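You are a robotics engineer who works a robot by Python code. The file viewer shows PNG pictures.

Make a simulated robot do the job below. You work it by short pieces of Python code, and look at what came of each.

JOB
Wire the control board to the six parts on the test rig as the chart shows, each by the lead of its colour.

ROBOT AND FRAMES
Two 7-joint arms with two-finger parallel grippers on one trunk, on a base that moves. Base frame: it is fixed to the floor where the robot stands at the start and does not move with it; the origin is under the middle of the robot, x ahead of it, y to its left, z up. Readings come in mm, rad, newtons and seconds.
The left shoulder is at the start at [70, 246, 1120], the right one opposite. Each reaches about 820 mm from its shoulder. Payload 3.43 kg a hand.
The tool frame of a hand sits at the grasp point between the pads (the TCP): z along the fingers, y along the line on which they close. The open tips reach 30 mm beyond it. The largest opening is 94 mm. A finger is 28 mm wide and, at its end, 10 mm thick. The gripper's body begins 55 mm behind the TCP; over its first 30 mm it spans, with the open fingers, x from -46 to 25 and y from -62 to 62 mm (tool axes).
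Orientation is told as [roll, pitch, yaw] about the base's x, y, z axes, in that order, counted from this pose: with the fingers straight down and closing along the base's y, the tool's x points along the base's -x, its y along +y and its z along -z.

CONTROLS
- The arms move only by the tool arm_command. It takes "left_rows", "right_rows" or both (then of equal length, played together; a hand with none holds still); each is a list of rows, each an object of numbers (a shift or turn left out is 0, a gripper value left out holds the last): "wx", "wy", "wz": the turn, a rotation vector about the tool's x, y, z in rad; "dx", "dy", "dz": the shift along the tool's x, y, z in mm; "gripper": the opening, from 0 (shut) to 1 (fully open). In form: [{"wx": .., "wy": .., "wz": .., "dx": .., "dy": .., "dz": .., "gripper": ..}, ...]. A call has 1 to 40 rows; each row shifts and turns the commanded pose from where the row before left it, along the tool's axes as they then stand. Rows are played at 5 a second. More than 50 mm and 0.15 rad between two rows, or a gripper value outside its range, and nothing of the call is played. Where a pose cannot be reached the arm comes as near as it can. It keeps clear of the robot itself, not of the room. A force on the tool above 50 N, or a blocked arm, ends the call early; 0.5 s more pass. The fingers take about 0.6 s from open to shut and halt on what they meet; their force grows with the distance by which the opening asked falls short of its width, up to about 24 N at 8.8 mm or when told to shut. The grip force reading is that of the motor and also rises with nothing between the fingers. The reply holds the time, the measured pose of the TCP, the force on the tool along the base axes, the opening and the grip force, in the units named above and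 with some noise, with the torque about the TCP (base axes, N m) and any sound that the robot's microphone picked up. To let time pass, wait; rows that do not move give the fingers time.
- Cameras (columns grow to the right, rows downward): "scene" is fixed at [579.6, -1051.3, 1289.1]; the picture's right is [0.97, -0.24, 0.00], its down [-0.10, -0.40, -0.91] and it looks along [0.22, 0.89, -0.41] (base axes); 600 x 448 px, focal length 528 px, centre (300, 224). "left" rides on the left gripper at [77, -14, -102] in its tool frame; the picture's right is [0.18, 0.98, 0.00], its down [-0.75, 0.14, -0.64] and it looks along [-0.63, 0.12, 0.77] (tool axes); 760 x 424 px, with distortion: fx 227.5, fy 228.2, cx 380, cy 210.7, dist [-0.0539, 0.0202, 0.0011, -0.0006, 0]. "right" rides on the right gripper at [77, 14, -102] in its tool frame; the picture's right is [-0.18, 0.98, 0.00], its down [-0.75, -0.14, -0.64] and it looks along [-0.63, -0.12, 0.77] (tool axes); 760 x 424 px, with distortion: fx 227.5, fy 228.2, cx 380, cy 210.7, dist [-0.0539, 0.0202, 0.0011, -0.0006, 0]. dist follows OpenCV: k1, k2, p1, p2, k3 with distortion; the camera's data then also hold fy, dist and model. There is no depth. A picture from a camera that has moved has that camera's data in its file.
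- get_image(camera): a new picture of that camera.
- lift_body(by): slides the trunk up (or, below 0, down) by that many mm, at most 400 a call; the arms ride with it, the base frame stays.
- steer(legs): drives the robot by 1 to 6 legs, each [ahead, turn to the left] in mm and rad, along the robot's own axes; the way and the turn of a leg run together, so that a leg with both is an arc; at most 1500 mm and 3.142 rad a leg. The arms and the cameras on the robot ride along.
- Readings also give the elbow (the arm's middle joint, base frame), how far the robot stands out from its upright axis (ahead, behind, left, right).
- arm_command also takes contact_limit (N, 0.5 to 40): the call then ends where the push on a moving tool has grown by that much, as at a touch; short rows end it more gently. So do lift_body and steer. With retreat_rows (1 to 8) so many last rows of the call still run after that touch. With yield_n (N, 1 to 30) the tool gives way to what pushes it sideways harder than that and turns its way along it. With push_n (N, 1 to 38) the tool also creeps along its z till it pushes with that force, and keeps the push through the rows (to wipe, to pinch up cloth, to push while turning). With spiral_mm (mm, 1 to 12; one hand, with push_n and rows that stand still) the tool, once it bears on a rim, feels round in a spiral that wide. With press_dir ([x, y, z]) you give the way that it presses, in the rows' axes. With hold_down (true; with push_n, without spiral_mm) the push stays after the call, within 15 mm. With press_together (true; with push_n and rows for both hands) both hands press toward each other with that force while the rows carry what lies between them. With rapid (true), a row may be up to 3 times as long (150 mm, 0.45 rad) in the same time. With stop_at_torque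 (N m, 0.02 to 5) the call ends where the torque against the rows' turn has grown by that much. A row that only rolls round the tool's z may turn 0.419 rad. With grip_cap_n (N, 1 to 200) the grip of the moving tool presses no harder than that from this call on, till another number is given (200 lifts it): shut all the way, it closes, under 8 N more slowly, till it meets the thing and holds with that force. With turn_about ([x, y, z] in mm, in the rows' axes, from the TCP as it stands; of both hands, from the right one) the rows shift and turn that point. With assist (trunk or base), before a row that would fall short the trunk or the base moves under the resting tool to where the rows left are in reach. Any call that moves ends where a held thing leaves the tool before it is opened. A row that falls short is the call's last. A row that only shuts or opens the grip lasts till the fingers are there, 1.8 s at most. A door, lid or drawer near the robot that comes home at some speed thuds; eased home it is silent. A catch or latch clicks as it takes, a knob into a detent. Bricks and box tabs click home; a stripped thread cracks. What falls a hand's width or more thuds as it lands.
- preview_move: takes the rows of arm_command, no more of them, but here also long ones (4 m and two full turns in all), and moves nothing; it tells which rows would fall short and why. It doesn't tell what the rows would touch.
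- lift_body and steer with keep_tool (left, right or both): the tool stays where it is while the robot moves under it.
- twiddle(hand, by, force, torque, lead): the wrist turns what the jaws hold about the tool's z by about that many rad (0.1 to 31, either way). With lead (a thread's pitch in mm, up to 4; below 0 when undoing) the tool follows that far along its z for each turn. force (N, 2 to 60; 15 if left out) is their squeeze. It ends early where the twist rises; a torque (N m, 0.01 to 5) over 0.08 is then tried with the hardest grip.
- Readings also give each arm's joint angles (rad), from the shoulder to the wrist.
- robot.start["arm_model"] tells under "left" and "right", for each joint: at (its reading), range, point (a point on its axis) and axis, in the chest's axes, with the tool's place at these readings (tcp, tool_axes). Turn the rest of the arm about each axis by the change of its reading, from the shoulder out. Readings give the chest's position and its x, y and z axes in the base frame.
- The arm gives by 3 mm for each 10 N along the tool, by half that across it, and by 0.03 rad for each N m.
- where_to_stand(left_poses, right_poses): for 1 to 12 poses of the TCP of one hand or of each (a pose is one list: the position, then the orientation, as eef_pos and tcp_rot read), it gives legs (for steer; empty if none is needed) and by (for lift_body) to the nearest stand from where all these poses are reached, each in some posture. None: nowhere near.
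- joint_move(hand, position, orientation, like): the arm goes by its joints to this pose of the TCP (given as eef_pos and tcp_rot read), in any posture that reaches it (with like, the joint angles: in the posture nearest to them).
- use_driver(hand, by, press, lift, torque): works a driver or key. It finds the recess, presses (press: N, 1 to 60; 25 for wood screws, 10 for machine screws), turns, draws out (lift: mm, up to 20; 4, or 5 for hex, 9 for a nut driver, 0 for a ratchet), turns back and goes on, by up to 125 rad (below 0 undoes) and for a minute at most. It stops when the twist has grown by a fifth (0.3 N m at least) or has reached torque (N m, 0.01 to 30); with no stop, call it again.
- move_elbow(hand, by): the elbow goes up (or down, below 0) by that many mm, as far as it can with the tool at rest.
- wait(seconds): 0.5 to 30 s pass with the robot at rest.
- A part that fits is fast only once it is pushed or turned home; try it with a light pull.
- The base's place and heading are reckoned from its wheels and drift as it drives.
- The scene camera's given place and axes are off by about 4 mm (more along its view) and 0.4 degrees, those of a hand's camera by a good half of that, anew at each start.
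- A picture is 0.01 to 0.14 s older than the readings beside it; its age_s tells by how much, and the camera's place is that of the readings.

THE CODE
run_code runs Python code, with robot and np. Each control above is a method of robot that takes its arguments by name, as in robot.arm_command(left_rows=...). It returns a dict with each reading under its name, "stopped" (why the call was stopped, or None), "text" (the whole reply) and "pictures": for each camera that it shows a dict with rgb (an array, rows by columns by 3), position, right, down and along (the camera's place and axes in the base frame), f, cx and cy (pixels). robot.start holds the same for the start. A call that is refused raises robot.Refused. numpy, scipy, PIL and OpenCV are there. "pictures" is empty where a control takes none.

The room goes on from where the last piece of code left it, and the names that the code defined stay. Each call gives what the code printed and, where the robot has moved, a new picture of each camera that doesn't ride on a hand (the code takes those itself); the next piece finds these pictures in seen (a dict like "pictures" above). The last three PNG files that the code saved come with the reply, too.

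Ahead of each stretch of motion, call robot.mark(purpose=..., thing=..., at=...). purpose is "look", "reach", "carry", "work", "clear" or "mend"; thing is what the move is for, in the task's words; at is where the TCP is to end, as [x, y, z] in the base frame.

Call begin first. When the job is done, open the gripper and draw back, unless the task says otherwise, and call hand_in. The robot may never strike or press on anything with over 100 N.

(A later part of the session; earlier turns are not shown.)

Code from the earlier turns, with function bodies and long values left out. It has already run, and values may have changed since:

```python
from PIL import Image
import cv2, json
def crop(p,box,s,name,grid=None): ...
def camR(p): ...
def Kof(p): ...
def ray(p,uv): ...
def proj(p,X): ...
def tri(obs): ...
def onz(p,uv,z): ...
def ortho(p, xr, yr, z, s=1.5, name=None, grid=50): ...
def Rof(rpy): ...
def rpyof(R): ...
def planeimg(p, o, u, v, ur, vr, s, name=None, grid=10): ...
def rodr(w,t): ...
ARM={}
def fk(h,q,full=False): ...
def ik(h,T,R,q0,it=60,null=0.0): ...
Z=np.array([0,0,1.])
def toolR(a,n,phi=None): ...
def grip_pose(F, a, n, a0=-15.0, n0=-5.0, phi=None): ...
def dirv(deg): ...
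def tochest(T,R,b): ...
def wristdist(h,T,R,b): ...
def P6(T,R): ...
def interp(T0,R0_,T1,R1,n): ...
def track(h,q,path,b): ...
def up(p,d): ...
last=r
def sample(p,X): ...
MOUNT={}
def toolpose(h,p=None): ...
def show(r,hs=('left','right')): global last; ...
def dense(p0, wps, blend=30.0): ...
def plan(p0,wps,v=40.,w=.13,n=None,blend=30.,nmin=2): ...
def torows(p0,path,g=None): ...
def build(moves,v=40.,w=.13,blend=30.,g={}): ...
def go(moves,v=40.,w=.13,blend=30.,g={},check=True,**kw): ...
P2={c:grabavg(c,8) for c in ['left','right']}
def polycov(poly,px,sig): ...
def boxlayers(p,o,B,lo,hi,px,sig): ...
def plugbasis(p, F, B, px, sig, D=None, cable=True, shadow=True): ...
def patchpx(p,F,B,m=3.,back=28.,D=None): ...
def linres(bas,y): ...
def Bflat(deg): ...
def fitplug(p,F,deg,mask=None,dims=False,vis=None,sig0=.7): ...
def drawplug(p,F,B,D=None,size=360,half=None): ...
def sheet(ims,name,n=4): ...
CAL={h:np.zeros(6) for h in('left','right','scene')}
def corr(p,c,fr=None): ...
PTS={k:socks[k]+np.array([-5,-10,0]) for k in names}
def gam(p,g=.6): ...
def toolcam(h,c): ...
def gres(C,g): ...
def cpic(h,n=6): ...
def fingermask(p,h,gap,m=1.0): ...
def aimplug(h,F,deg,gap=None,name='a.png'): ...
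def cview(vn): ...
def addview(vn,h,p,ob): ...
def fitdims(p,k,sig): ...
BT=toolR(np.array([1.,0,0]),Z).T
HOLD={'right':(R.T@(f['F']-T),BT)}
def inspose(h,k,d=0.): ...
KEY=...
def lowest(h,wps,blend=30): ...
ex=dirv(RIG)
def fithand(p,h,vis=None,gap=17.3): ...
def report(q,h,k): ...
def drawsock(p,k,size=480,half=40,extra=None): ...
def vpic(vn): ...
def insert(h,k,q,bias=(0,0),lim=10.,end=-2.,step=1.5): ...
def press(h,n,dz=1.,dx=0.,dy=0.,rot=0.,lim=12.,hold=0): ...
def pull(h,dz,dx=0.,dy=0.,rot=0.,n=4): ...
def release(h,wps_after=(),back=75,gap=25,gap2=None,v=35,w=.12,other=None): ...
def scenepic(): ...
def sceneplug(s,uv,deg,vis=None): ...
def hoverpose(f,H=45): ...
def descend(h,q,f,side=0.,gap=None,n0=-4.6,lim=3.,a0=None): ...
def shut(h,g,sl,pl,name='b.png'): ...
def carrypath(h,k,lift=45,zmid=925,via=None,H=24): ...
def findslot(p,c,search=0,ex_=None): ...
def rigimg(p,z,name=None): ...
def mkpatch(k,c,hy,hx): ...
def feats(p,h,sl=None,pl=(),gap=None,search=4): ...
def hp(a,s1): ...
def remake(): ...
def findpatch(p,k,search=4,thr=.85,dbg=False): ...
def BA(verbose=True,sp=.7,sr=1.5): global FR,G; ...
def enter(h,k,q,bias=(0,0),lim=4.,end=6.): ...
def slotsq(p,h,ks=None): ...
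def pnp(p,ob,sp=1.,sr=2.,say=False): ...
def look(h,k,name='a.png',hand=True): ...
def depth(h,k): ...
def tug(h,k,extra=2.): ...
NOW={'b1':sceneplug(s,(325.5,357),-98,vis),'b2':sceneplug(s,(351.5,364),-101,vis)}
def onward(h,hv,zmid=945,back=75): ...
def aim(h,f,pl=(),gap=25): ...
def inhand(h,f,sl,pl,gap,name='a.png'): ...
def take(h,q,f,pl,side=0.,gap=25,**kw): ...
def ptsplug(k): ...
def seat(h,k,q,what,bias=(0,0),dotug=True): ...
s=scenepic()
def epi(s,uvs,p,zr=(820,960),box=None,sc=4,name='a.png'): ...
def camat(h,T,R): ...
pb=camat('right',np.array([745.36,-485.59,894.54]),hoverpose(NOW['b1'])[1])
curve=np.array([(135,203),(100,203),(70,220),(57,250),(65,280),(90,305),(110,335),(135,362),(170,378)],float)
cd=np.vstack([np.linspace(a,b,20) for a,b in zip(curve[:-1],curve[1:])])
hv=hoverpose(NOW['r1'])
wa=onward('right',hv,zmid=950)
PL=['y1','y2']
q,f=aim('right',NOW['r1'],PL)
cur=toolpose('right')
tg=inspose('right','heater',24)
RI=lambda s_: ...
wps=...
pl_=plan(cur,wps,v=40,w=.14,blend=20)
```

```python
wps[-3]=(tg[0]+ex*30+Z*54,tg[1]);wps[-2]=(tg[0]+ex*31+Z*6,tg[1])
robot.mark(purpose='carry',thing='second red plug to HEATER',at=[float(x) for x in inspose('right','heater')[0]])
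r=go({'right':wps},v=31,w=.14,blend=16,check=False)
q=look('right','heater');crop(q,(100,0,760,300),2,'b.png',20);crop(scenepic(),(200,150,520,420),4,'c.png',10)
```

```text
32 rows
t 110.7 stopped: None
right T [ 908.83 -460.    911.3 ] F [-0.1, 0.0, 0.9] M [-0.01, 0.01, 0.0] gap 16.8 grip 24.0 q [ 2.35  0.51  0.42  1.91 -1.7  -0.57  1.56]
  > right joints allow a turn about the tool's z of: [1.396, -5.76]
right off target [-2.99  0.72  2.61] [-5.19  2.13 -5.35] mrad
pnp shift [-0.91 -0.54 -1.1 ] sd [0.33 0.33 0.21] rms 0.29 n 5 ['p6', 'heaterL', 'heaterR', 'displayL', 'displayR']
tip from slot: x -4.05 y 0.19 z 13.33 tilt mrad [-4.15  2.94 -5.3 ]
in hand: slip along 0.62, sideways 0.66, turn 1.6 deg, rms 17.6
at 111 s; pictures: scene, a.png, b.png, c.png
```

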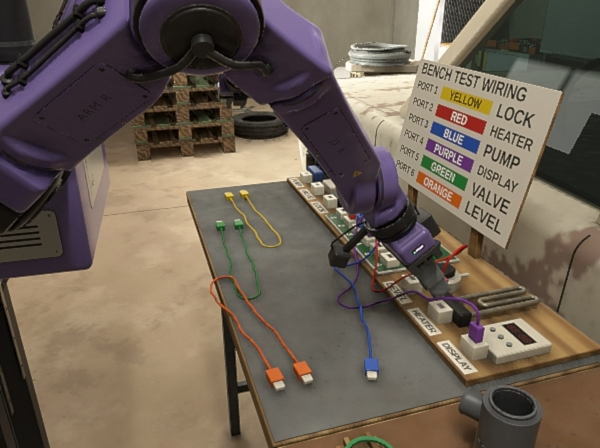

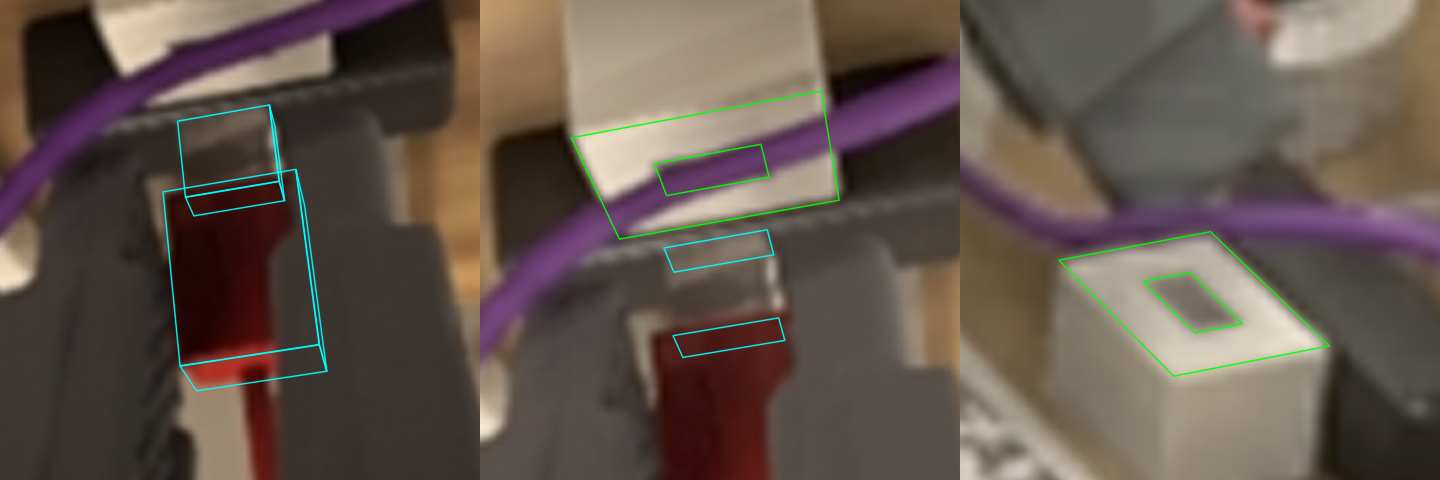

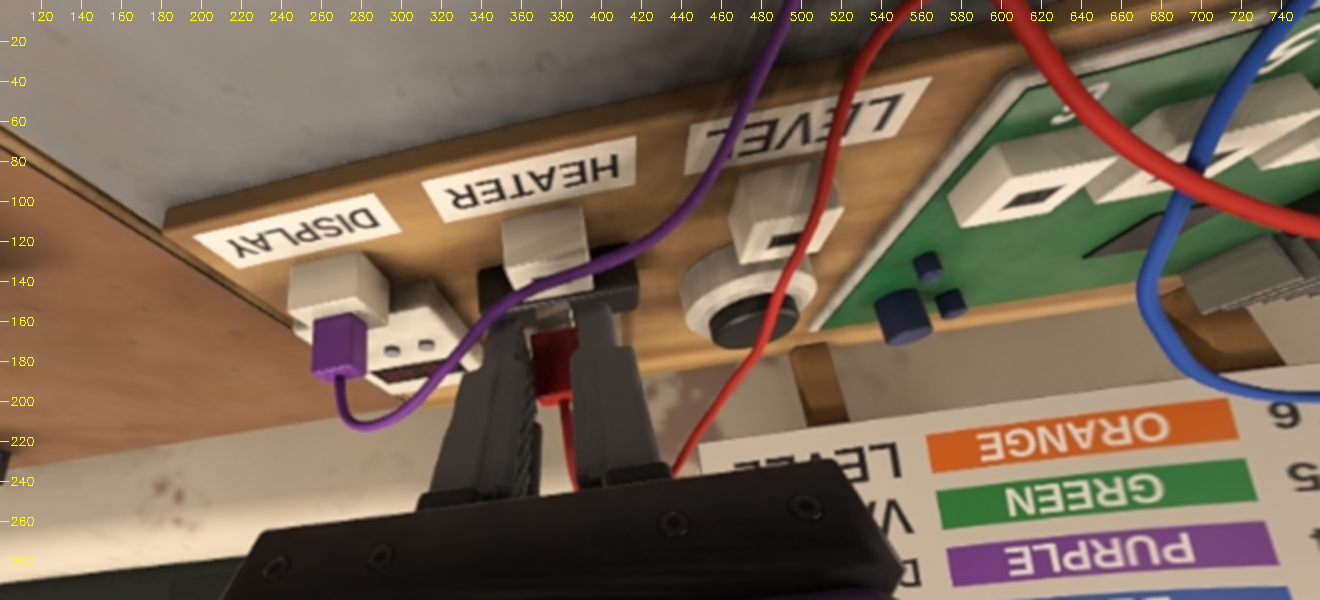

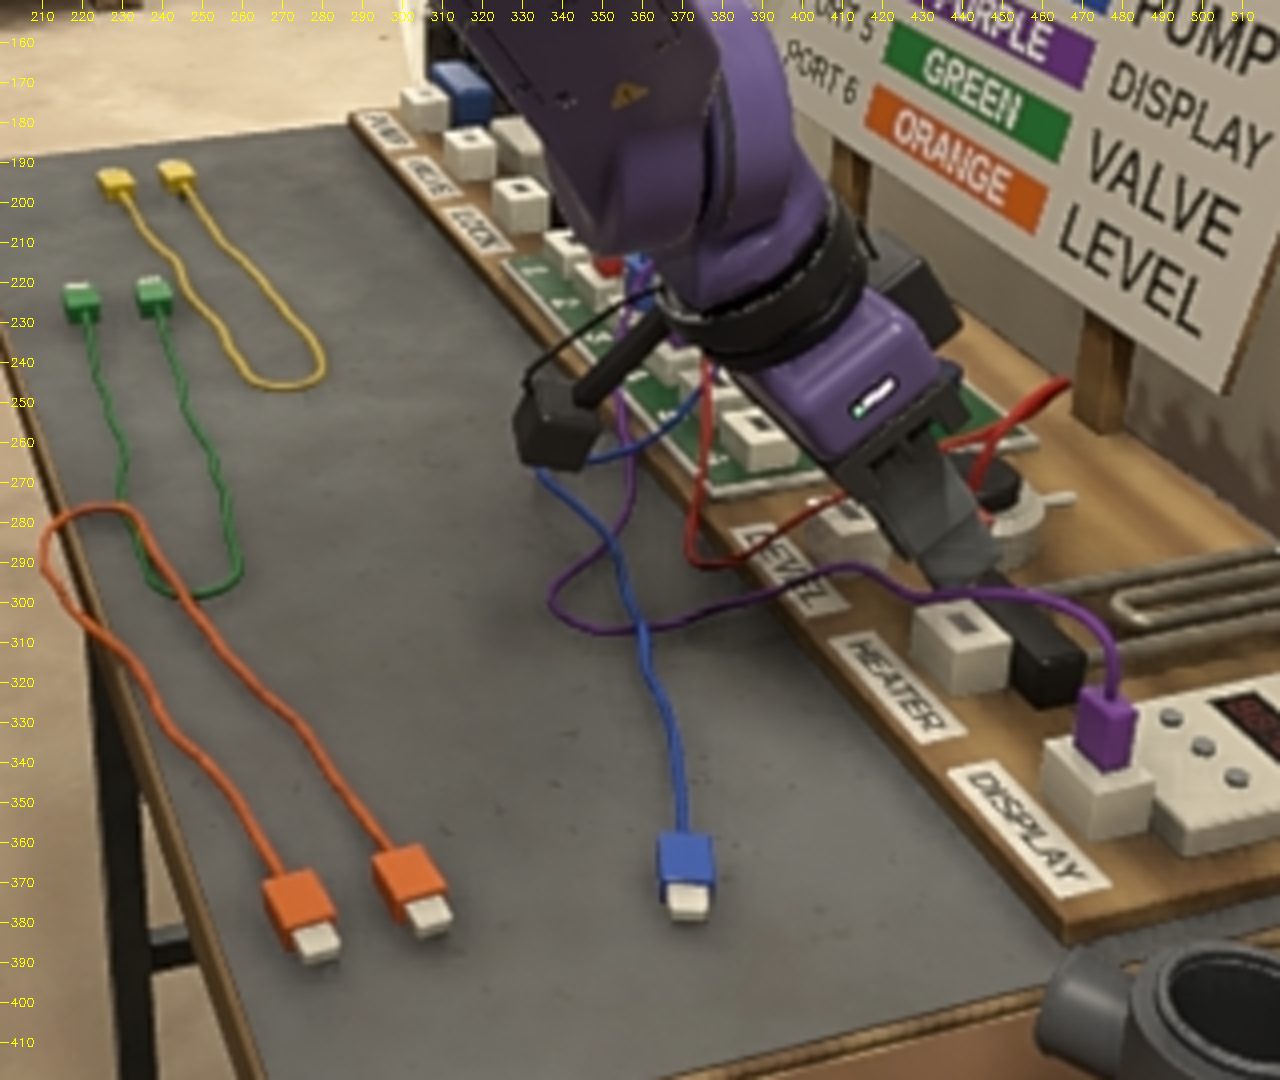

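```python
s=scenepic()
def colcurve(p,box,test):
    x0,y0,x1,y1=box;a=p['rgb'][y0:y1,x0:x1].astype(float);m=test(a[...,0],a[...,1],a[...,2]).astype(np.uint8)
    dt=cv2.distanceTransform(m,cv2.DIST_L2,3);ridge=(dt>=cv2.dilate(dt,np.ones((3,3)))-.35)&(dt>.9);yy,xx=np.nonzero(ridge);return np.c_[xx+x0,yy+y0]
purp=lambda r,g,b:(b>g*1.25)&(r>g*1.15)&(b>45)
cd=colcurve(q,(280,0,520,215),purp)
T,R=q['tool'];print('finger low corners',T+R@np.array([14,14,30]),T+R@np.array([14,-14,30]),'socket',PTS['heater'])
for uv in [(400,293.7),(410,291.3),(416,292.5),(422,296),(428,298.2),(435,298),(445,297.5),(460,298.5),(470,302.5)]:
    zs=np.arange(845,915,.5);W=np.array([onz(s,uv,z) for z in zs]);U=proj(q,W);D=np.linalg.norm(U[:,None]-cd[None],axis=2).min(1);i=D.argmin();print(uv,W[i].round(),D[i].round(1),'tool',(R.T@(W[i]-T)).round())
crop(s,(395,265,495,335),12,'a.png',5)
```

```text
finger low corners [ 912.49 -446.31  877.39] [ 914.24 -474.25  877.5 ] socket [ 935.38 -459.13  852.25]
(400, 293.7) [ 895. -404.  845.] 0.7 tool [44. 58. 48.]
(410, 291.3) [ 905. -418.  856.] 0.2 tool [31. 43. 44.]
(416, 292.5) [ 896. -454.  878.] 0.0 tool [28.  7. 20.]
(422, 296) [ 902. -462.  876.] 0.3 tool [25. -1. 25.]
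(428, 298.2) [ 906. -473.  878.] 0.1 tool [ 21. -12.  25.]
(435, 298) [ 911. -484.  884.] 0.6 tool [ 14. -23.  22.]
(445, 297.5) [ 918. -498.  892.] 0.7 tool [  4. -38.  19.]
(460, 298.5) [ 929. -516.  900.] 0.4 tool [ -9. -57.  18.]
(470, 302.5) [ 940. -525.  898.] 0.2 tool [-16. -66.  27.]
at 111 s; pictures: a.png
```

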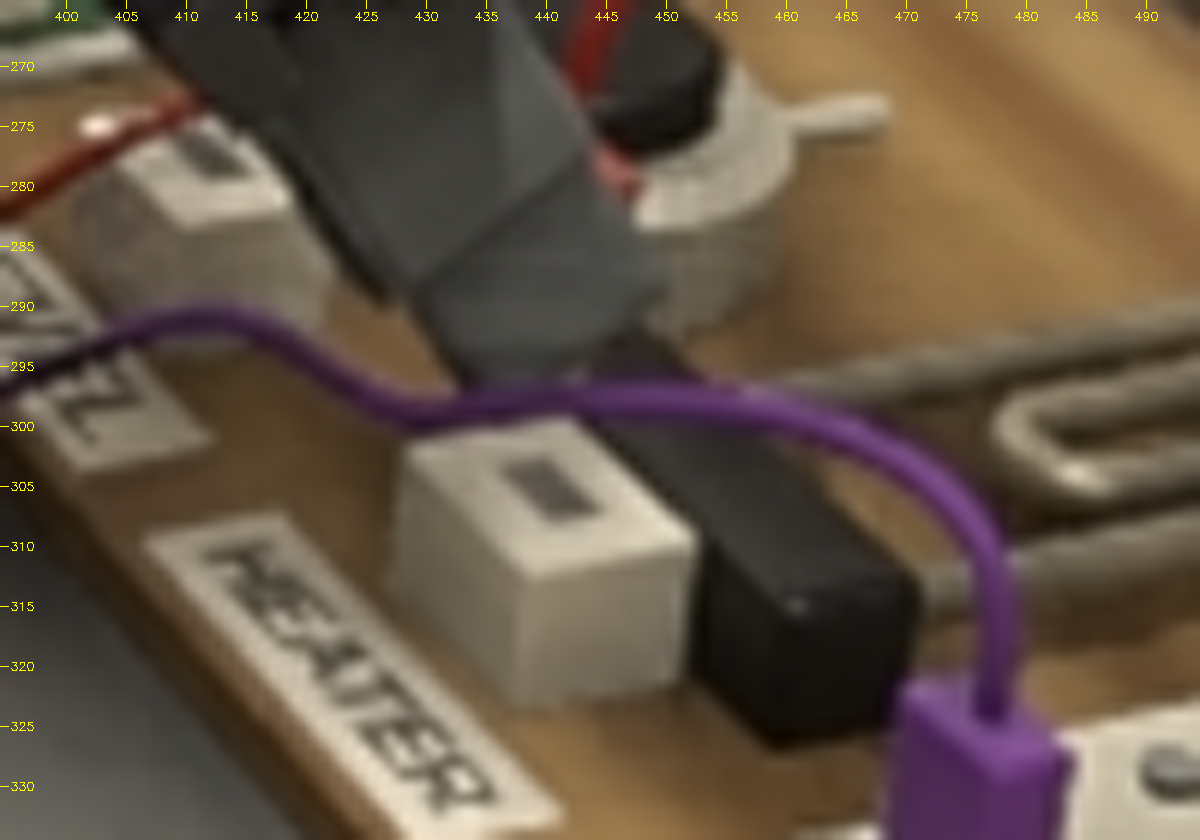

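```python
ok=seat('right','heater',q,'red plug into HEATER');print(ok)
q=look('right','heater');s=scenepic();crop(s,(200,150,520,420),4,'c.png',10)
vis=[];NOW['b2']=sceneplug(s,(370.5,364),-105,vis)
```

```text
10 rows
t 113.0 stopped: None
right T [ 911.66 -460.58  894.92] F [0.1, -0.2, 2.8] M [-0.03, -0.04, -0.01] gap 16.8 grip 24.0 q [ 2.3   0.5   0.42  1.88 -1.77 -0.55  1.6 ]
  > right joints allow a turn about the tool's z of: [1.396, -5.76]
tip from slot: x -0.09 y -0.33 z -2.65 tilt mrad [ 3.43 -2.2   0.45]
t 115.4 stopped: None
right T [ 912.57 -460.61  885.5 ] F [-3.1, -0.7, 17.5] M [-0.04, -0.44, 0.06] gap 16.8 grip 24.5 q [ 2.27  0.49  0.42  1.86 -1.79 -0.55  1.61]
  > right joints allow a turn about the tool's z of: [1.396, -5.76]
  > heard: snap
tip from slot: x -0.11 y 0.16 z -11.89 tilt mrad [-2.08  2.46  0.75]
t 116.5 stopped: None
right T [ 912.29 -460.13  885.65] F [0.6, 2.4, 0.5] M [0.06, -0.05, 0.06] gap 16.8 grip 23.8 q [ 2.28  0.5   0.42  1.88 -1.82 -0.55  1.64]
  > right joints allow a turn about the tool's z of: [1.396, -5.76]
tip from slot: x -0.11 y 0.18 z -11.83 tilt mrad [ 0.58 -2.9   1.86]
True
pnp shift [-0.71 -0.52 -0.79] sd [0.28 0.3  0.17] rms 0.26 n 5 ['p6', 'heaterL', 'heaterR', 'displayL', 'displayR']
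tip from slot: x -0.11 y 0.18 z -11.84 tilt mrad [ 0.58 -2.9   1.85]
in hand: slip along 0.64, sideways -0.15, turn -0.0 deg, rms 10.9
[ 794.43 -545.31  823.97] -108.5 rms 9.9
at 117 s; pictures: scene, a.png, c.png
```

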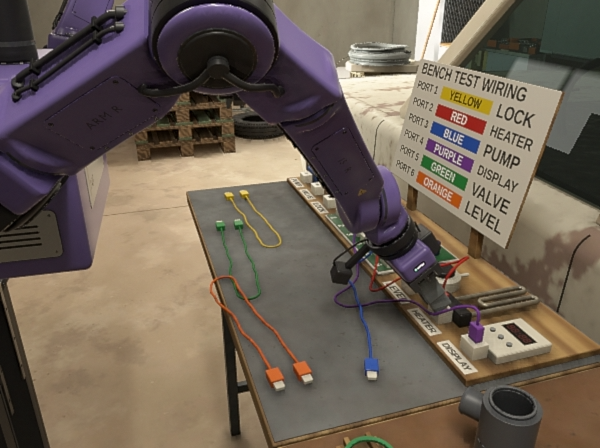

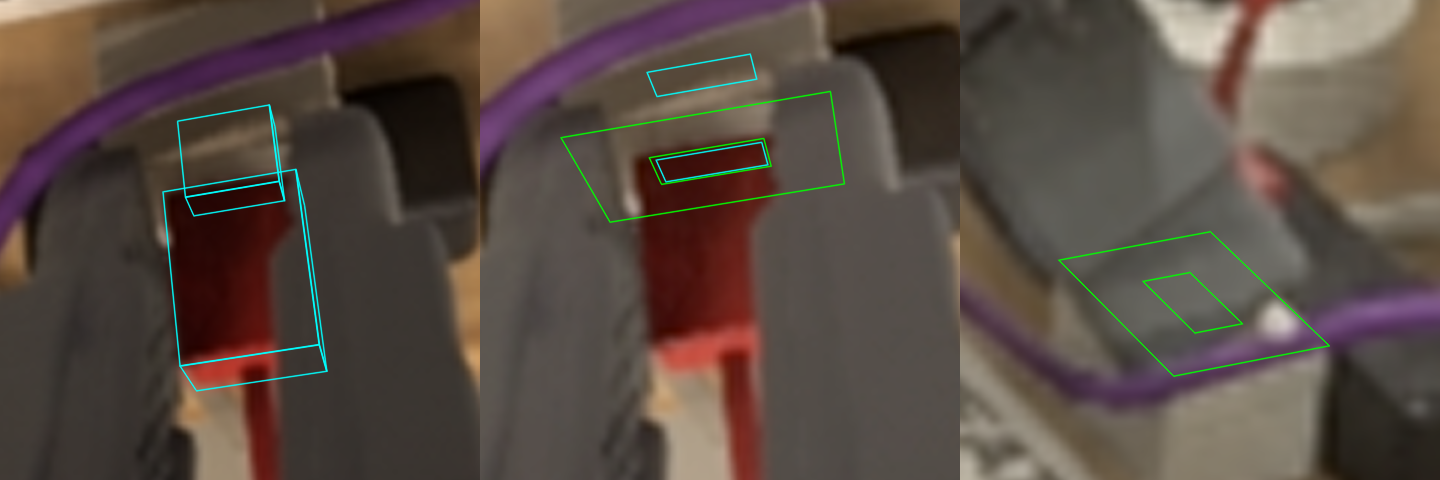

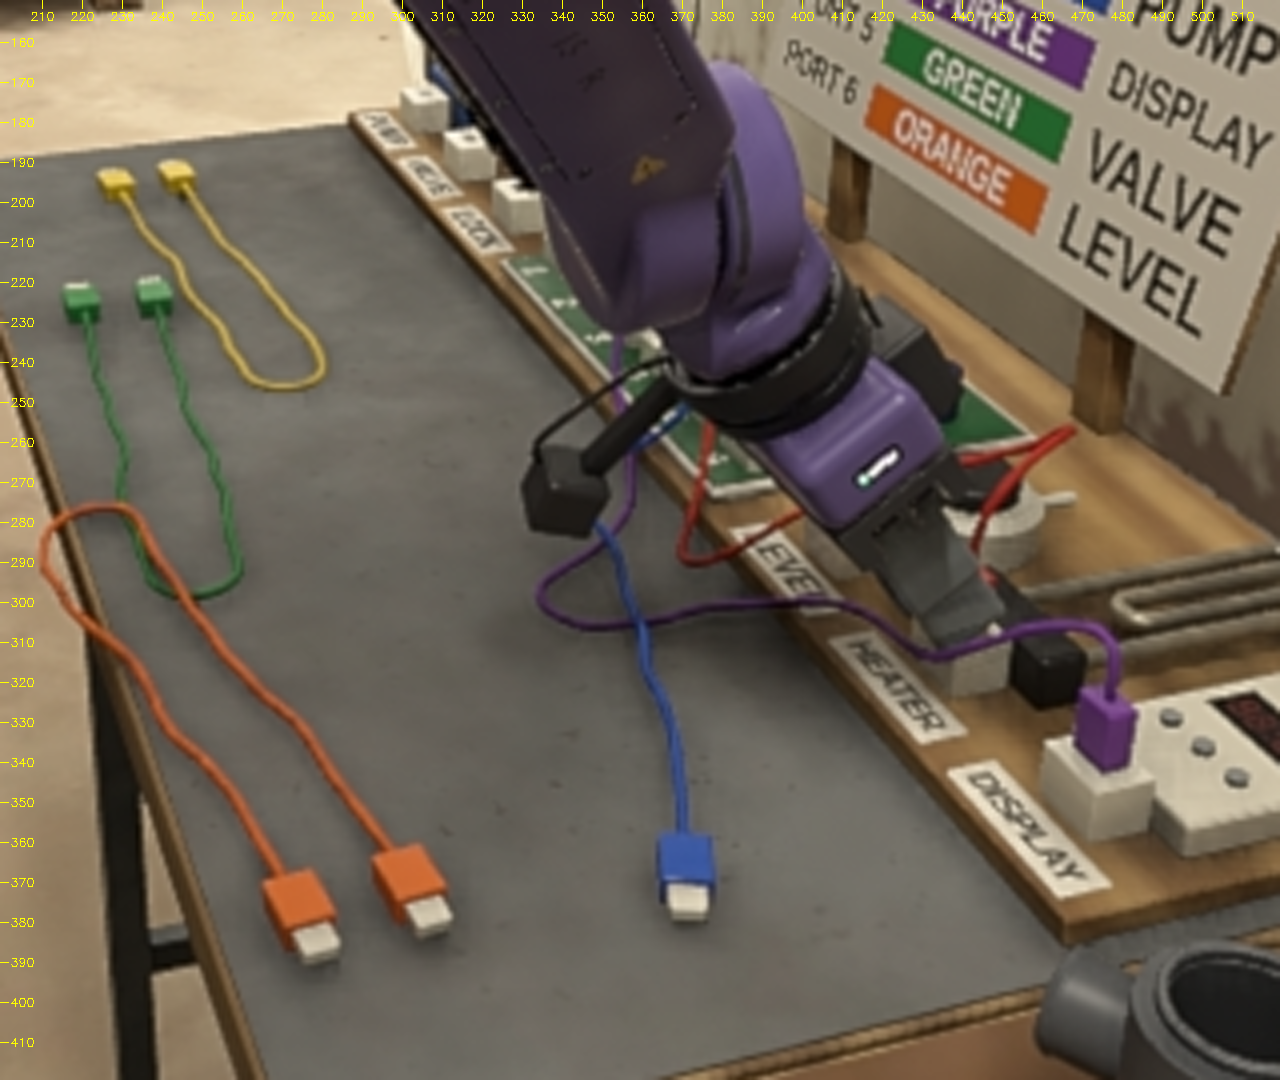

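```python
def pvseq(seqs):
    kw={};n=max(len(v) for v in seqs.values())
    for h,v in seqs.items(): kw[h+'_rows']=torows(toolpose(h),list(v)+[v[-1]]*(n-len(v)))
    print(robot.preview_move(**kw)['text'])
HOLD['left']=(np.array([-1.3,0,39.8]),BT)
Rins=inspose('left','pump')[1]
T,R=toolpose('right');parkR=(np.array([735,-720,1030.]),R);rs=[(T-R[:,2]*75,R),parkR]
hv=hoverpose(NOW['b2']);g0=hoverpose(NOW['b2'],0);print(g0[0],g0[0]-190*g0[1][:,2])
A_=[(np.array([760,150,1030.]),interp(*toolpose('left'),hv[0],Rins,2)[0][1]),(np.array([790,-80,1020.]),Rins),(np.array([800,-330,990.]),interp(hv[0],Rins,*hv,2)[0][1]),hv,g0]
back=[hv,(np.array([740,-350,930.]),interp(hv[0],Rins,*hv,2)[0][1]),(np.array([740,-100,940.]),Rins),(np.array([780,170,940.]),Rins),inspose('left','pump',24),inspose('left','pump',-8)]
pvseq({'left':A_+back,'right':rs})
B_=[(np.array([800,120,1030.]),toolR(dirv(20),Z)),(np.array([820,-120,1010.]),toolR(dirv(-40),Z)),(np.array([810,-350,980.]),toolR(dirv(-85),Z)),hv,g0]
pvseq({'left':B_+back,'right':rs})
print(last['chest position'],last['trunk travel left (down, up)'])
```

```text
[ 804.6  -514.92  847.85] [ 854.03 -367.34  956.83]
left hand would fall short: row 2, 3, 4, 5, 6, 7, 8, 9 (row 2: the arm would meet the robot's body; short by 159.0 mm and 0.733 rad; another posture of the arm reaches the last pose; with assist the robot looks for a place from which the rows are in reach)
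left hand would fall short: row 1, 2, 3, 4, 5, 6, 7, 8, 9, 10, 11 (row 1: joint 1, 5 at its end (1 is at the shoulder); short by 26.0 mm and 0.14 rad; another posture of the arm reaches the last pose; with assist the robot looks for a place from which the rows are in reach)
[323.3, -249.9, 1119.5] [-700.0, 140.0]
at 117 s; pictures: scene
```

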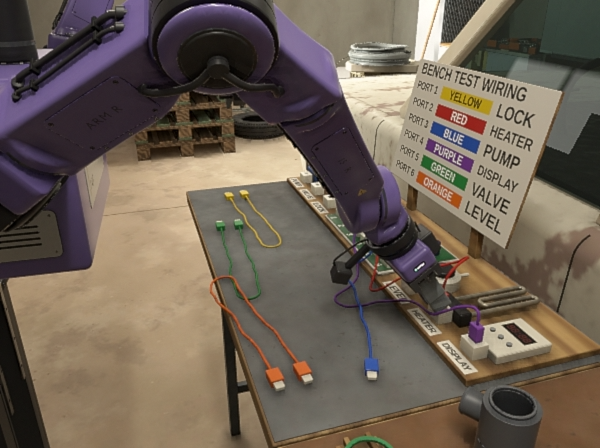

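```python
rng=np.random.default_rng(0)
def sols(h,T,R,b,n=120):
    t,r=tochest(T,R,b);out=[];rg=ARM[h]['rg']
    for i in range(n):
        q0=rg[:,0]+(rg[:,1]-rg[:,0])*rng.random(7);q,e,er=ik(h,t,r,q0,it=80)
        if e<.5 and er<.005: out.append(q)
    return np.array(out)
for zt in (1120,1040):
    b=(323.3,-249.9,.006,zt);S_=sols('left',*g0,b);print(zt,len(S_))
    S_=S_[(S_[:,4]<.5)&(S_[:,5]<0)|(np.abs(S_[:,4])<1.5)]
    for q_ in S_[np.argsort(S_[:,2])][::max(1,len(S_)//12)]: print(q_,(fk('left',q_,True)[2][3]+[b[0],b[1],b[3]]).round())
print(robot.where_to_stand(left_poses=[P6(*g0),P6(*hv),P6(*inspose('left','pump'))])['text'])
print(last['left_joint angles'],last['left_elbow'])
```

```text
1120 28
[ 1.41 -0.34  1.13  0.64 -0.03 -0.99  1.89] [ 652. -125. 1065.]
[ 1.38 -0.33  1.21  0.64 -0.13 -1.    1.93] [ 652. -122. 1060.]
[ 1.38 -0.33  1.21  0.64 -0.13 -1.    1.93] [ 652. -122. 1060.]
[ 1.31 -0.31  1.38  0.64 -0.37 -1.04  2.01] [ 650. -119. 1045.]
[ 1.18 -0.3   1.69  0.64 -0.74 -1.14  2.13] [ 642. -118. 1021.]
[ 1.17 -0.3   1.71  0.64 -0.77 -1.15  2.14] [ 641. -118. 1019.]
[ 1.08 -0.33  1.93  0.64  1.45  1.23 -1.63] [ 632. -122. 1004.]
[ 1.07 -0.33  1.96  0.64 -1.03 -1.24  2.2 ] [ 631. -123. 1003.]
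[ 1.05 -0.34  2.01  0.65  1.34  1.27 -1.63] [ 628. -125.  999.]
[ 1.03 -0.35  2.06  0.64 -1.14 -1.29  2.22] [ 626. -126.  996.]
[ 1.01 -0.35  2.1   0.64 -1.18 -1.31  2.23] [ 624. -128.  994.]
[ 1.   -0.36  2.14  0.64 -1.22 -1.32  2.24] [ 622. -130.  992.]
[ 0.99 -0.37  2.17  0.65  1.13  1.34 -1.65] [ 620. -131.  990.]
1040 26
[ 1.77 -0.36  0.84  0.84  0.52 -0.97  1.81] [ 656. -125. 1072.]
[ 1.75 -0.34  0.89  0.84  0.44 -0.96  1.83] [ 658. -122. 1069.]
[ 1.74 -0.33  0.91  0.84  0.41 -0.96  1.85] [ 659. -120. 1067.]
[ 1.74 -0.33  0.91  0.84  0.4  -0.96  1.85] [ 659. -120. 1066.]
[ 1.55 -0.24  1.29  0.84 -0.19 -0.99  2.1 ] [ 668.  -99. 1025.]
[ 1.48 -0.22  1.41  0.84 -0.37 -1.03  2.18] [ 667.  -96. 1010.]
[ 1.3  -0.22  1.73  0.84 -0.76 -1.17  2.34] [660. -96. 971.]
[ 1.24 -0.24  1.84  0.84 -0.89 -1.23  2.38] [656. -99. 959.]
[ 1.18 -0.26  1.96  0.84  1.42  1.29 -1.44] [ 650. -103.  947.]
[ 1.18 -0.26  1.96  0.84  1.41  1.29 -1.44] [ 650. -104.  946.]
[ 1.1  -0.3   2.12  0.84 -1.17 -1.39  2.46] [ 640. -112.  931.]
[ 1.07 -0.31  2.18  0.84  1.11  1.42 -1.48] [ 637. -116.  927.]
[ 1.06 -0.32  2.2   0.84 -1.24 -1.43  2.48] [ 635. -118.  925.]
[ 1.02 -0.35  2.29  0.84 -1.32 -1.49  2.49] [ 628. -124.  918.]
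[ 1.01 -0.36  2.31  0.84  0.93  1.5  -1.52] [ 627. -126.  917.]
[ 1.01 -0.36  2.31  0.84  0.92  1.5  -1.52] [ 627. -126.  917.]
[ 1.   -0.37  2.33  0.84  0.9   1.51 -1.52] [ 625. -127.  916.]
legs: [[0.0, -0.785], [106.1, 0.0], [0.0, 0.785]]
by: 0.0
[2.89, 0.625, -0.274, 1.974, -1.374, -1.417, -0.515] [477.1, 173.2, 1335.1]
at 117 s; pictures: scene
```

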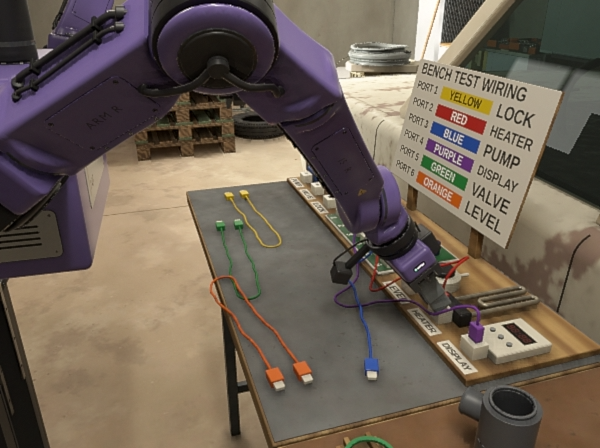

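```python
def rotbase(P_,th,c=(323.5,-250.5)):
    Rz=rodr(Z,-th);o=np.r_[c,0];return Rz@(P_[0]-o)+o,Rz@P_[1]
def cpose(f,deg,H=0):
    c=f['F']-12*dirv(f['deg']);return hoverpose(dict(F=c+12*dirv(deg),deg=deg),H)
for deg in(-108.5,-100,-95,-90):
    print(deg,robot.where_to_stand(left_poses=[P6(*cpose(NOW['b2'],deg)),P6(*cpose(NOW['b2'],deg,45))])['text'].replace('\n',' '))
for k in ['y1','y2','g1','g2','o1','o2']: NOW[k]=ptsplug(k)
for th in(-.1,-.15,-.2,-.3):
    lp=[g0,hv,inspose('left','pump'),inspose('left','valve'),inspose('left','p1'),inspose('left','p5')]+[hoverpose(NOW[k],0) for k in['y1','y2','g1','g2']]
    rp=[inspose('right','p6'),inspose('right','level')]+[hoverpose(NOW[k],0) for k in['o1','o2']]
    print(th,robot.where_to_stand(left_poses=[P6(*rotbase(p_,th)) for p_ in lp],right_poses=[P6(*rotbase(p_,th)) for p_ in rp])['text'].replace('\n',' '))
```

```text
-108.5 legs: [[0.0, -0.785], [106.1, 0.0], [0.0, 0.785]] by: -100.0
-100 legs: [[0.0, -0.785], [106.1, 0.0], [0.0, 0.785]] by: 0.0
-95 legs: [[0.0, -0.785], [106.1, 0.0], [0.0, 0.785]] by: 0.0
-90 legs: [[0.0, -0.785], [106.1, 0.0], [0.0, 0.785]] by: 0.0
-0.1 legs: [[0.0, -0.785], [106.1, 0.0], [0.0, 0.785]] by: 0.0
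-0.15 legs: [[0.0, -0.785], [106.1, 0.0], [0.0, 0.785]] by: 0.0
-0.2 legs: [[75.0, 0.0]] by: 0.0
-0.3 legs: [[75.0, 0.0]] by: 100.0
at 117 s; pictures: scene
```

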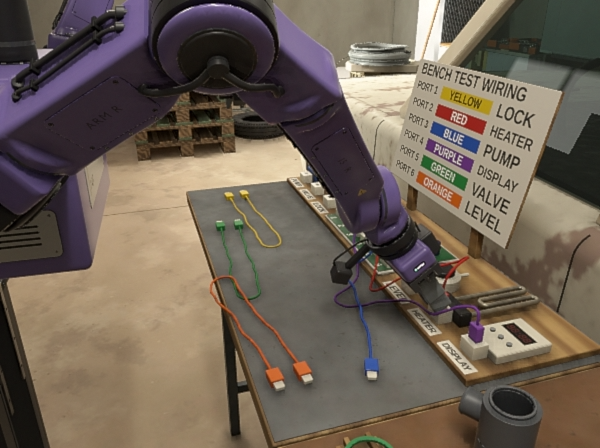

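```python
print('reached before:',robot.where_to_stand(right_poses=[P6(*hoverpose(NOW['r2'],0))])['text'].replace('\n',' '))
def pvpath(h,wps,other=None,v=110,w=.35):
    cur=toolpose(h);pl=plan(cur,wps,v=v,w=w,blend=0)
    kw={h+'_rows':torows(cur,pl)}
    if other:
        o='left' if h=='right' else 'right';kw[o+'_rows']=torows(toolpose(o),list(other)+[other[-1]]*(len(pl)-len(other)))
    t=robot.preview_move(**kw)['text'];print(len(pl),t[:260])
    import re
    m=re.search(r'\(row (\d+)',t)
    if m: print('   first bad at',pl[int(m.group(1))-1][0].round())
cl=toolpose('left');Rh=interp(hv[0],Rins,*hv,2)[0][1]
tail=[hv,g0]
for name,w_ in {'A':[(np.array([790,-80,1020.]),Rins),(np.array([800,-330,990.]),Rh)],
 'low':[(np.array([800,200,950.]),Rins),(np.array([820,-80,950.]),Rins),(np.array([800,-330,950.]),Rh)],
 'far':[(np.array([880,200,980.]),Rins),(np.array([880,-80,980.]),Rins),(np.array([820,-330,970.]),Rh)],
 'early':[(np.array([800,200,970.]),Rins),(np.array([800,0,970.]),hv[1]),(np.array([800,-330,960.]),hv[1])]}.items():
    print(name);pvpath('left',w_+tail,rs)
```

```text
reached before: legs: [[0.0, 0.262]] by: 0.0
A
15 every row is in reach
low
17 every row is in reach
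far
17 every row is in reach
early
19 every row is in reach
at 117 s; pictures: scene
```

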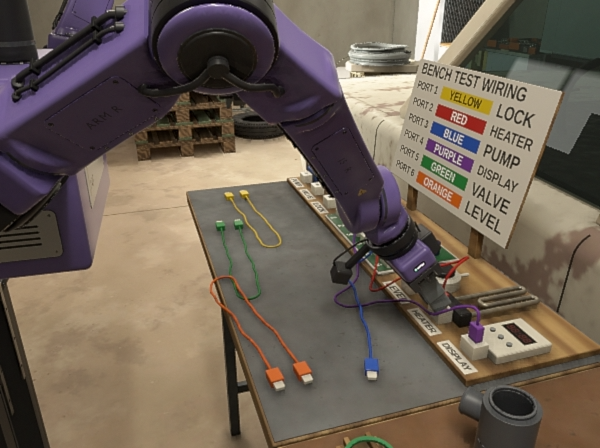

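```python
wl=[(np.array([790,-60,1010.]),Rins),(np.array([800,-330,985.]),Rh),hv]
ret=[g0,hv,(np.array([740,-400,920.]),Rh),(np.array([720,-150,930.]),Rins),(np.array([780,150,935.]),Rins),inspose('left','pump',24),inspose('left','pump',-8)]
pvpath('left',wl+ret,rs)
cr=toolpose('right');pr=plan(cr,rs,v=40,w=.14,blend=25);cl=toolpose('left');pl=plan(cl,wl,v=42,w=.145,blend=40);print(len(pr),len(pl))
rr=[{'gripper':25/94}]+torows(cr,pr);ll=[{}]+torows(cl,pl);rr+=[{}]*(len(ll)-len(rr))
pv=robot.preview_move(left_rows=ll,right_rows=rr);print(pv['text'])
for T_,R_ in pl[::2]: W=T_+KEY@R_.T;i=W[:,2].argmin();print(T_.round(),'low',i,W[i].round(),'xmax',W[:,0].max().round())
```

```text
24 left hand would fall short: row 20, 21 (row 20: joint 4 at its end (1 is at the shoulder); short by 47.0 mm and 0.0 rad; another posture of the arm reaches the last pose; with assist the robot looks for a place from which the rows are in reach)
   first bad at [743. -35. 932.]
12 30
every row is in reach
[ 741.  334. 1018.] low 12 [741. 376. 988.] xmax 798.0
[ 747.  289. 1017.] low 12 [746. 327. 982.] xmax 812.0
[ 754.  235. 1016.] low 12 [753. 266. 975.] xmax 824.0
[ 760.  181. 1015.] low 12 [763. 206. 969.] xmax 829.0
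[ 767.  128. 1014.] low 12 [774. 145. 966.] xmax 829.0
[ 773.   74. 1013.] low 12 [786.  86. 964.] xmax 823.0
[ 780.   20. 1012.] low 12 [799.  27. 964.] xmax 813.0
[ 787.  -34. 1011.] low 12 [813. -31. 966.] xmax 814.0
[ 792. -111. 1005.] low 12 [ 816. -111.  959.] xmax 822.0
[ 795. -193.  998.] low 12 [ 810. -198.  948.] xmax 838.0
[ 798. -275.  990.] low 12 [ 804. -286.  940.] xmax 858.0
[ 800. -348.  975.] low 12 [ 799. -367.  927.] xmax 873.0
[ 802. -405.  948.] low 12 [ 794. -431.  903.] xmax 881.0
[ 803. -461.  920.] low 12 [ 791. -495.  882.] xmax 883.0
[ 804. -509.  896.] low 12 [ 791. -548.  865.] xmax 880.0
at 117 s; pictures: scene
```

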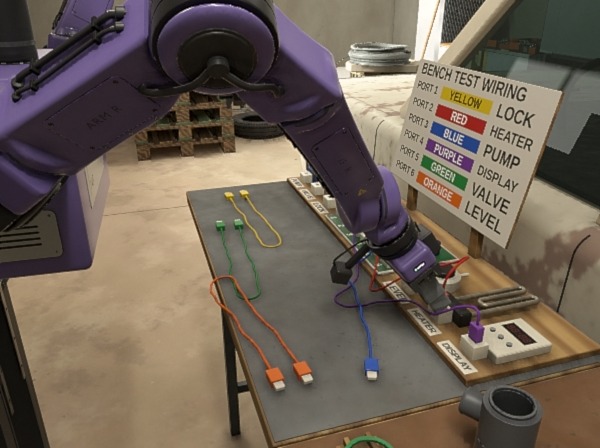

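```python
robot.mark(purpose='reach',thing='second blue plug',at=[float(x) for x in g0[0]])
r=robot.arm_command(left_rows=ll,right_rows=rr);show(r);print(r['left_elbow'],r['chest position'])
PL=['o1','o2']
q,f=aim('left',NOW['b2'],PL)
crop(q,(0,0,760,424),2,'a.png',20);Image.fromarray(f['vis']).save('b.png')
```

```text
t 124.2 stopped: None
left T [ 804.42 -516.44  892.69] F [0.9, 0.1, -0.3] M [-0.01, 0.02, 0.0] gap 25.2 grip 0.1 q [ 1.58 -0.31  1.04  0.77  0.14 -0.96  1.9 ]
right T [ 734.95 -723.05 1029.51] F [-0.4, 0.6, 0.0] M [0.0, -0.02, -0.01] gap 24.9 grip 0.0 q [ 2.6   2.1   1.03  2.21 -1.2  -1.88  0.72]
  > left joints allow a turn about the tool's z of: [5.236, -1.222]
  > right joints allow a turn about the tool's z of: [2.269, -3.84]
[662.5, -116.5, 1106.9] [324.0, -250.3, 1120.5]
pnp shift [ 0.94  1.48 -0.15] sd [0.5  0.43 0.29] rms 0.16 n 3 | plug [ 795.14 -545.1   823.97] -108.4 rms 12.9 moved [0.71 0.2  0.  ]
at 124 s; pictures: scene, a.png, b.png
```

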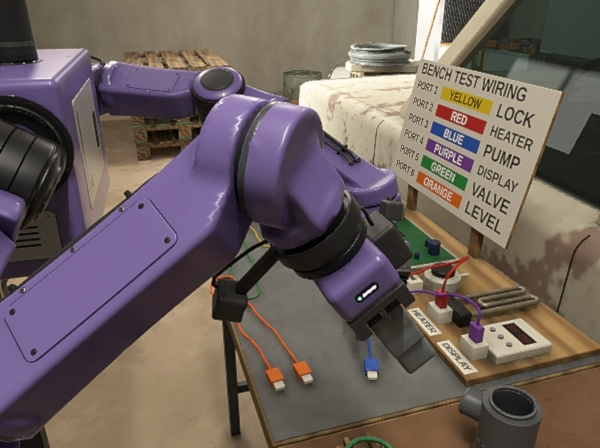

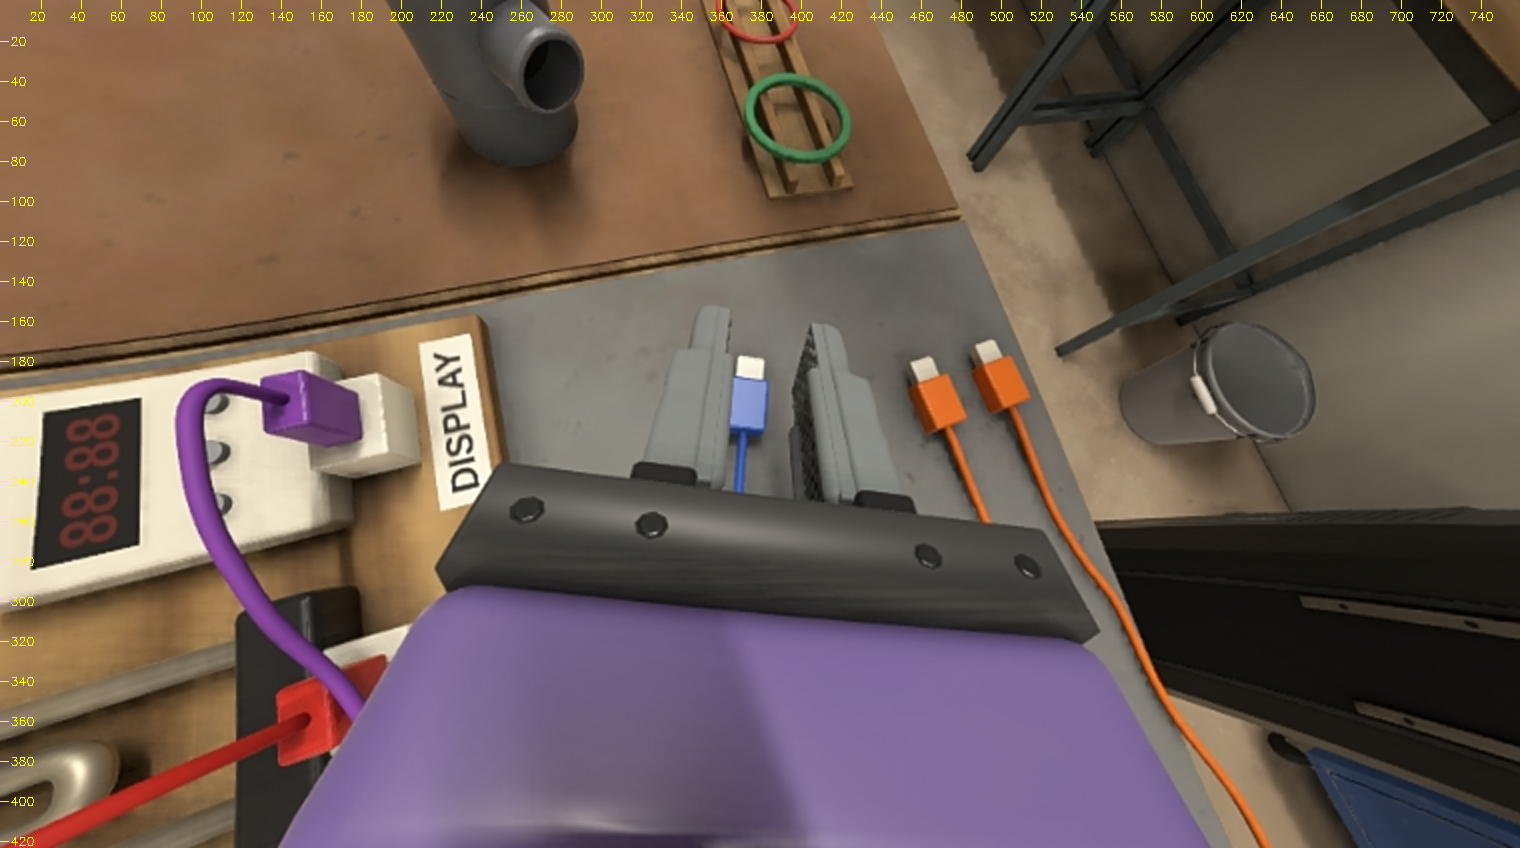

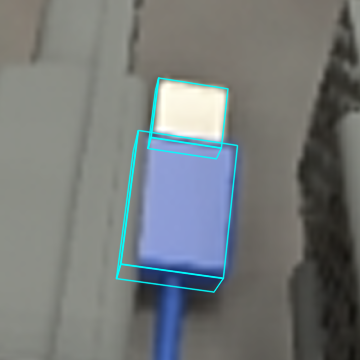

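```python
descend('left',q,f,n0=-6.0,lim=3.)
g=inhand('left',f,None,PL,25);print([o[0] for o in g['ob']],last['left_elbow'])
```

```text
14 rows
t 127.8 stopped: stopped in row 14 (left hand): the force on the tool changed by as much as was asked; the commanded pose now lies on the row's line, as far along as the tool got
left T [ 804.84 -515.22  847.44] F [0.5, 0.1, 1.5] M [-0.06, 0.0, 0.0] gap 25.2 grip 0.2 q [ 1.45 -0.36  1.02  0.63  0.15 -0.99  1.84]
  > left joints allow a turn about the tool's z of: [5.236, -1.222]
  > stopped in row 14 (left hand): the force on the tool changed by as much as was asked; the commanded pose now lies on the row's line, as far along as the tool got
pnp shift [1.03 0.76 0.04] sd [0.44 0.31 0.17] rms 0.33 n 4
plug [ 794.91 -545.22  823.97] -107.7 rms 16.2 F tool [-0.76  0.66 40.26] corner [-15.95   0.87  -5.08] twist [ 3.16  7.2  14.21]
['displayL', 'displayR', 'o1', 'o2'] [651.4, -129.6, 1072.7]
at 128 s; pictures: scene, a.png
```

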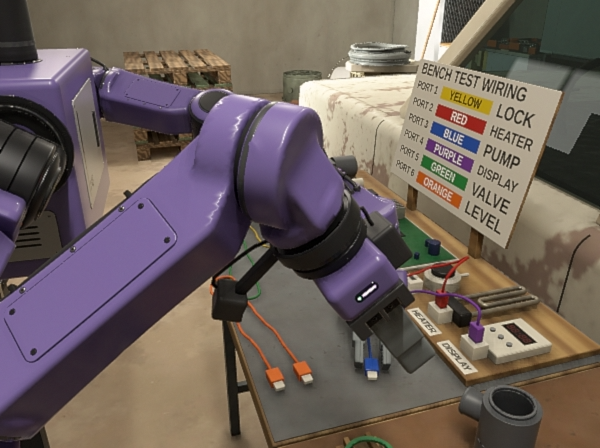

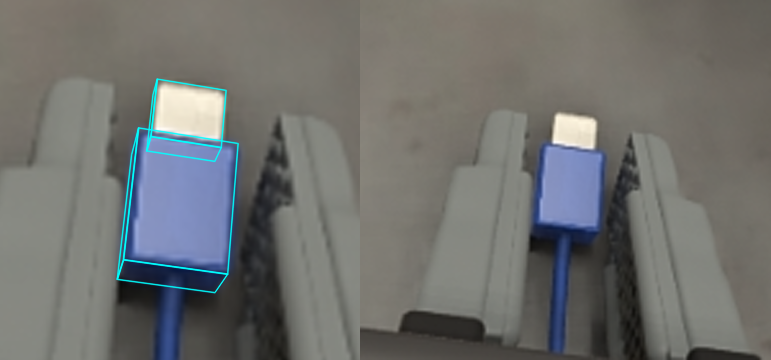

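```python
g2=shut('left',g,None,PL);addview('L3','left',g2['p'],g2['ob'])
cur=toolpose('left');tg=inspose('left','pump',24);RI=lambda s_:interp(*cur,*tg,100)[int(s_*100)-1][1]
wps=[(cur[0]+Z*45,RI(.08)),(np.array([765,-420,940.]),RI(.55)),(np.array([770,-240,1000.]),RI(1)),(np.array([815,0,1005.]),RI(1)),(np.array([785,170,945.]),RI(1)),(tg[0]-ex*12+Z*18,tg[1]),tg]
pv=go({'left':wps},v=38,w=.14,blend=30,check='only');print(len(plan(cur,wps,v=38,w=.14)))
```

```text
t 128.5 stopped: None
left T [ 804.51 -515.18  848.59] F [0.5, -1.3, 0.9] M [-0.03, -0.01, 0.01] gap 17.1 grip 24.1 q [ 1.45 -0.36  1.02  0.64  0.15 -0.99  1.83]
  > left joints allow a turn about the tool's z of: [5.236, -1.222]
pnp shift [ 0.79  0.9  -0.92] sd [0.44 0.32 0.17] rms 0.33 n 4
plug [ 795.17 -545.2   823.97] -107.9 rms 13.1 F tool [-0.9  -0.18 40.29] corner [-15.91  -0.02  -4.93] twist [ 2.73  5.82 10.44]
preview: every row is in reach
29
at 128 s; pictures: scene, b.png
```

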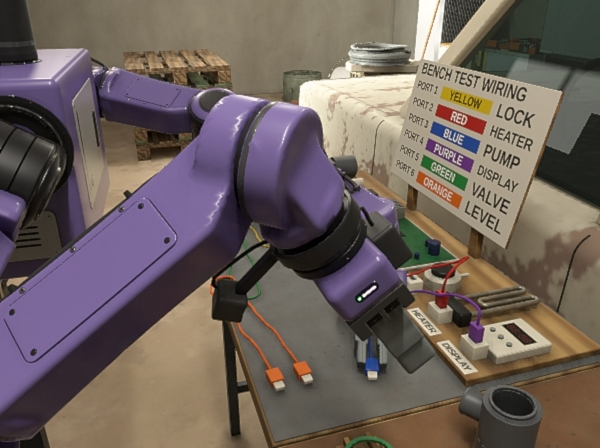

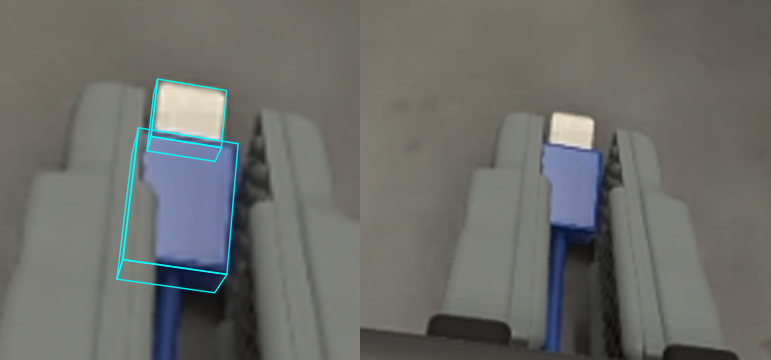

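```python
robot.mark(purpose='carry',thing='second blue plug to PUMP',at=[float(x) for x in inspose('left','pump')[0]])
r=go({'left':wps},v=38,w=.14,blend=30,check=False)
q=look('left','pump');crop(q,(0,0,660,300),2,'b.png',20);crop(scenepic(),(200,120,520,390),4,'c.png',10)
```

```text
29 rows
t 135.1 stopped: None
left T [867.07 180.69 909.58] F [0.2, 0.1, -0.2] M [-0.01, -0.01, -0.01] gap 17.1 grip 24.2 q [ 2.5   1.36  0.4   1.91 -1.65 -0.91  0.95]
  > left joints allow a turn about the tool's z of: [3.84, -1.92]
left off target [-1.25 -0.26  0.7 ] [4.34 2.45 2.75] mrad
pnp shift [-2.02 -0.51 -0.63] sd [0.32 0.33 0.29] rms 0.41 n 7 ['pump', 'valve', 'pumpL', 'pumpR', 'valveL', 'valveR', 'lockL']
tip from slot: x -3.50 y -0.17 z 11.90 tilt mrad [3.72 3.17 3.82]
in hand: slip along 0.06, sideways -0.30, turn -0.4 deg, rms 27.2
at 135 s; pictures: scene, a.png, b.png, c.png
```

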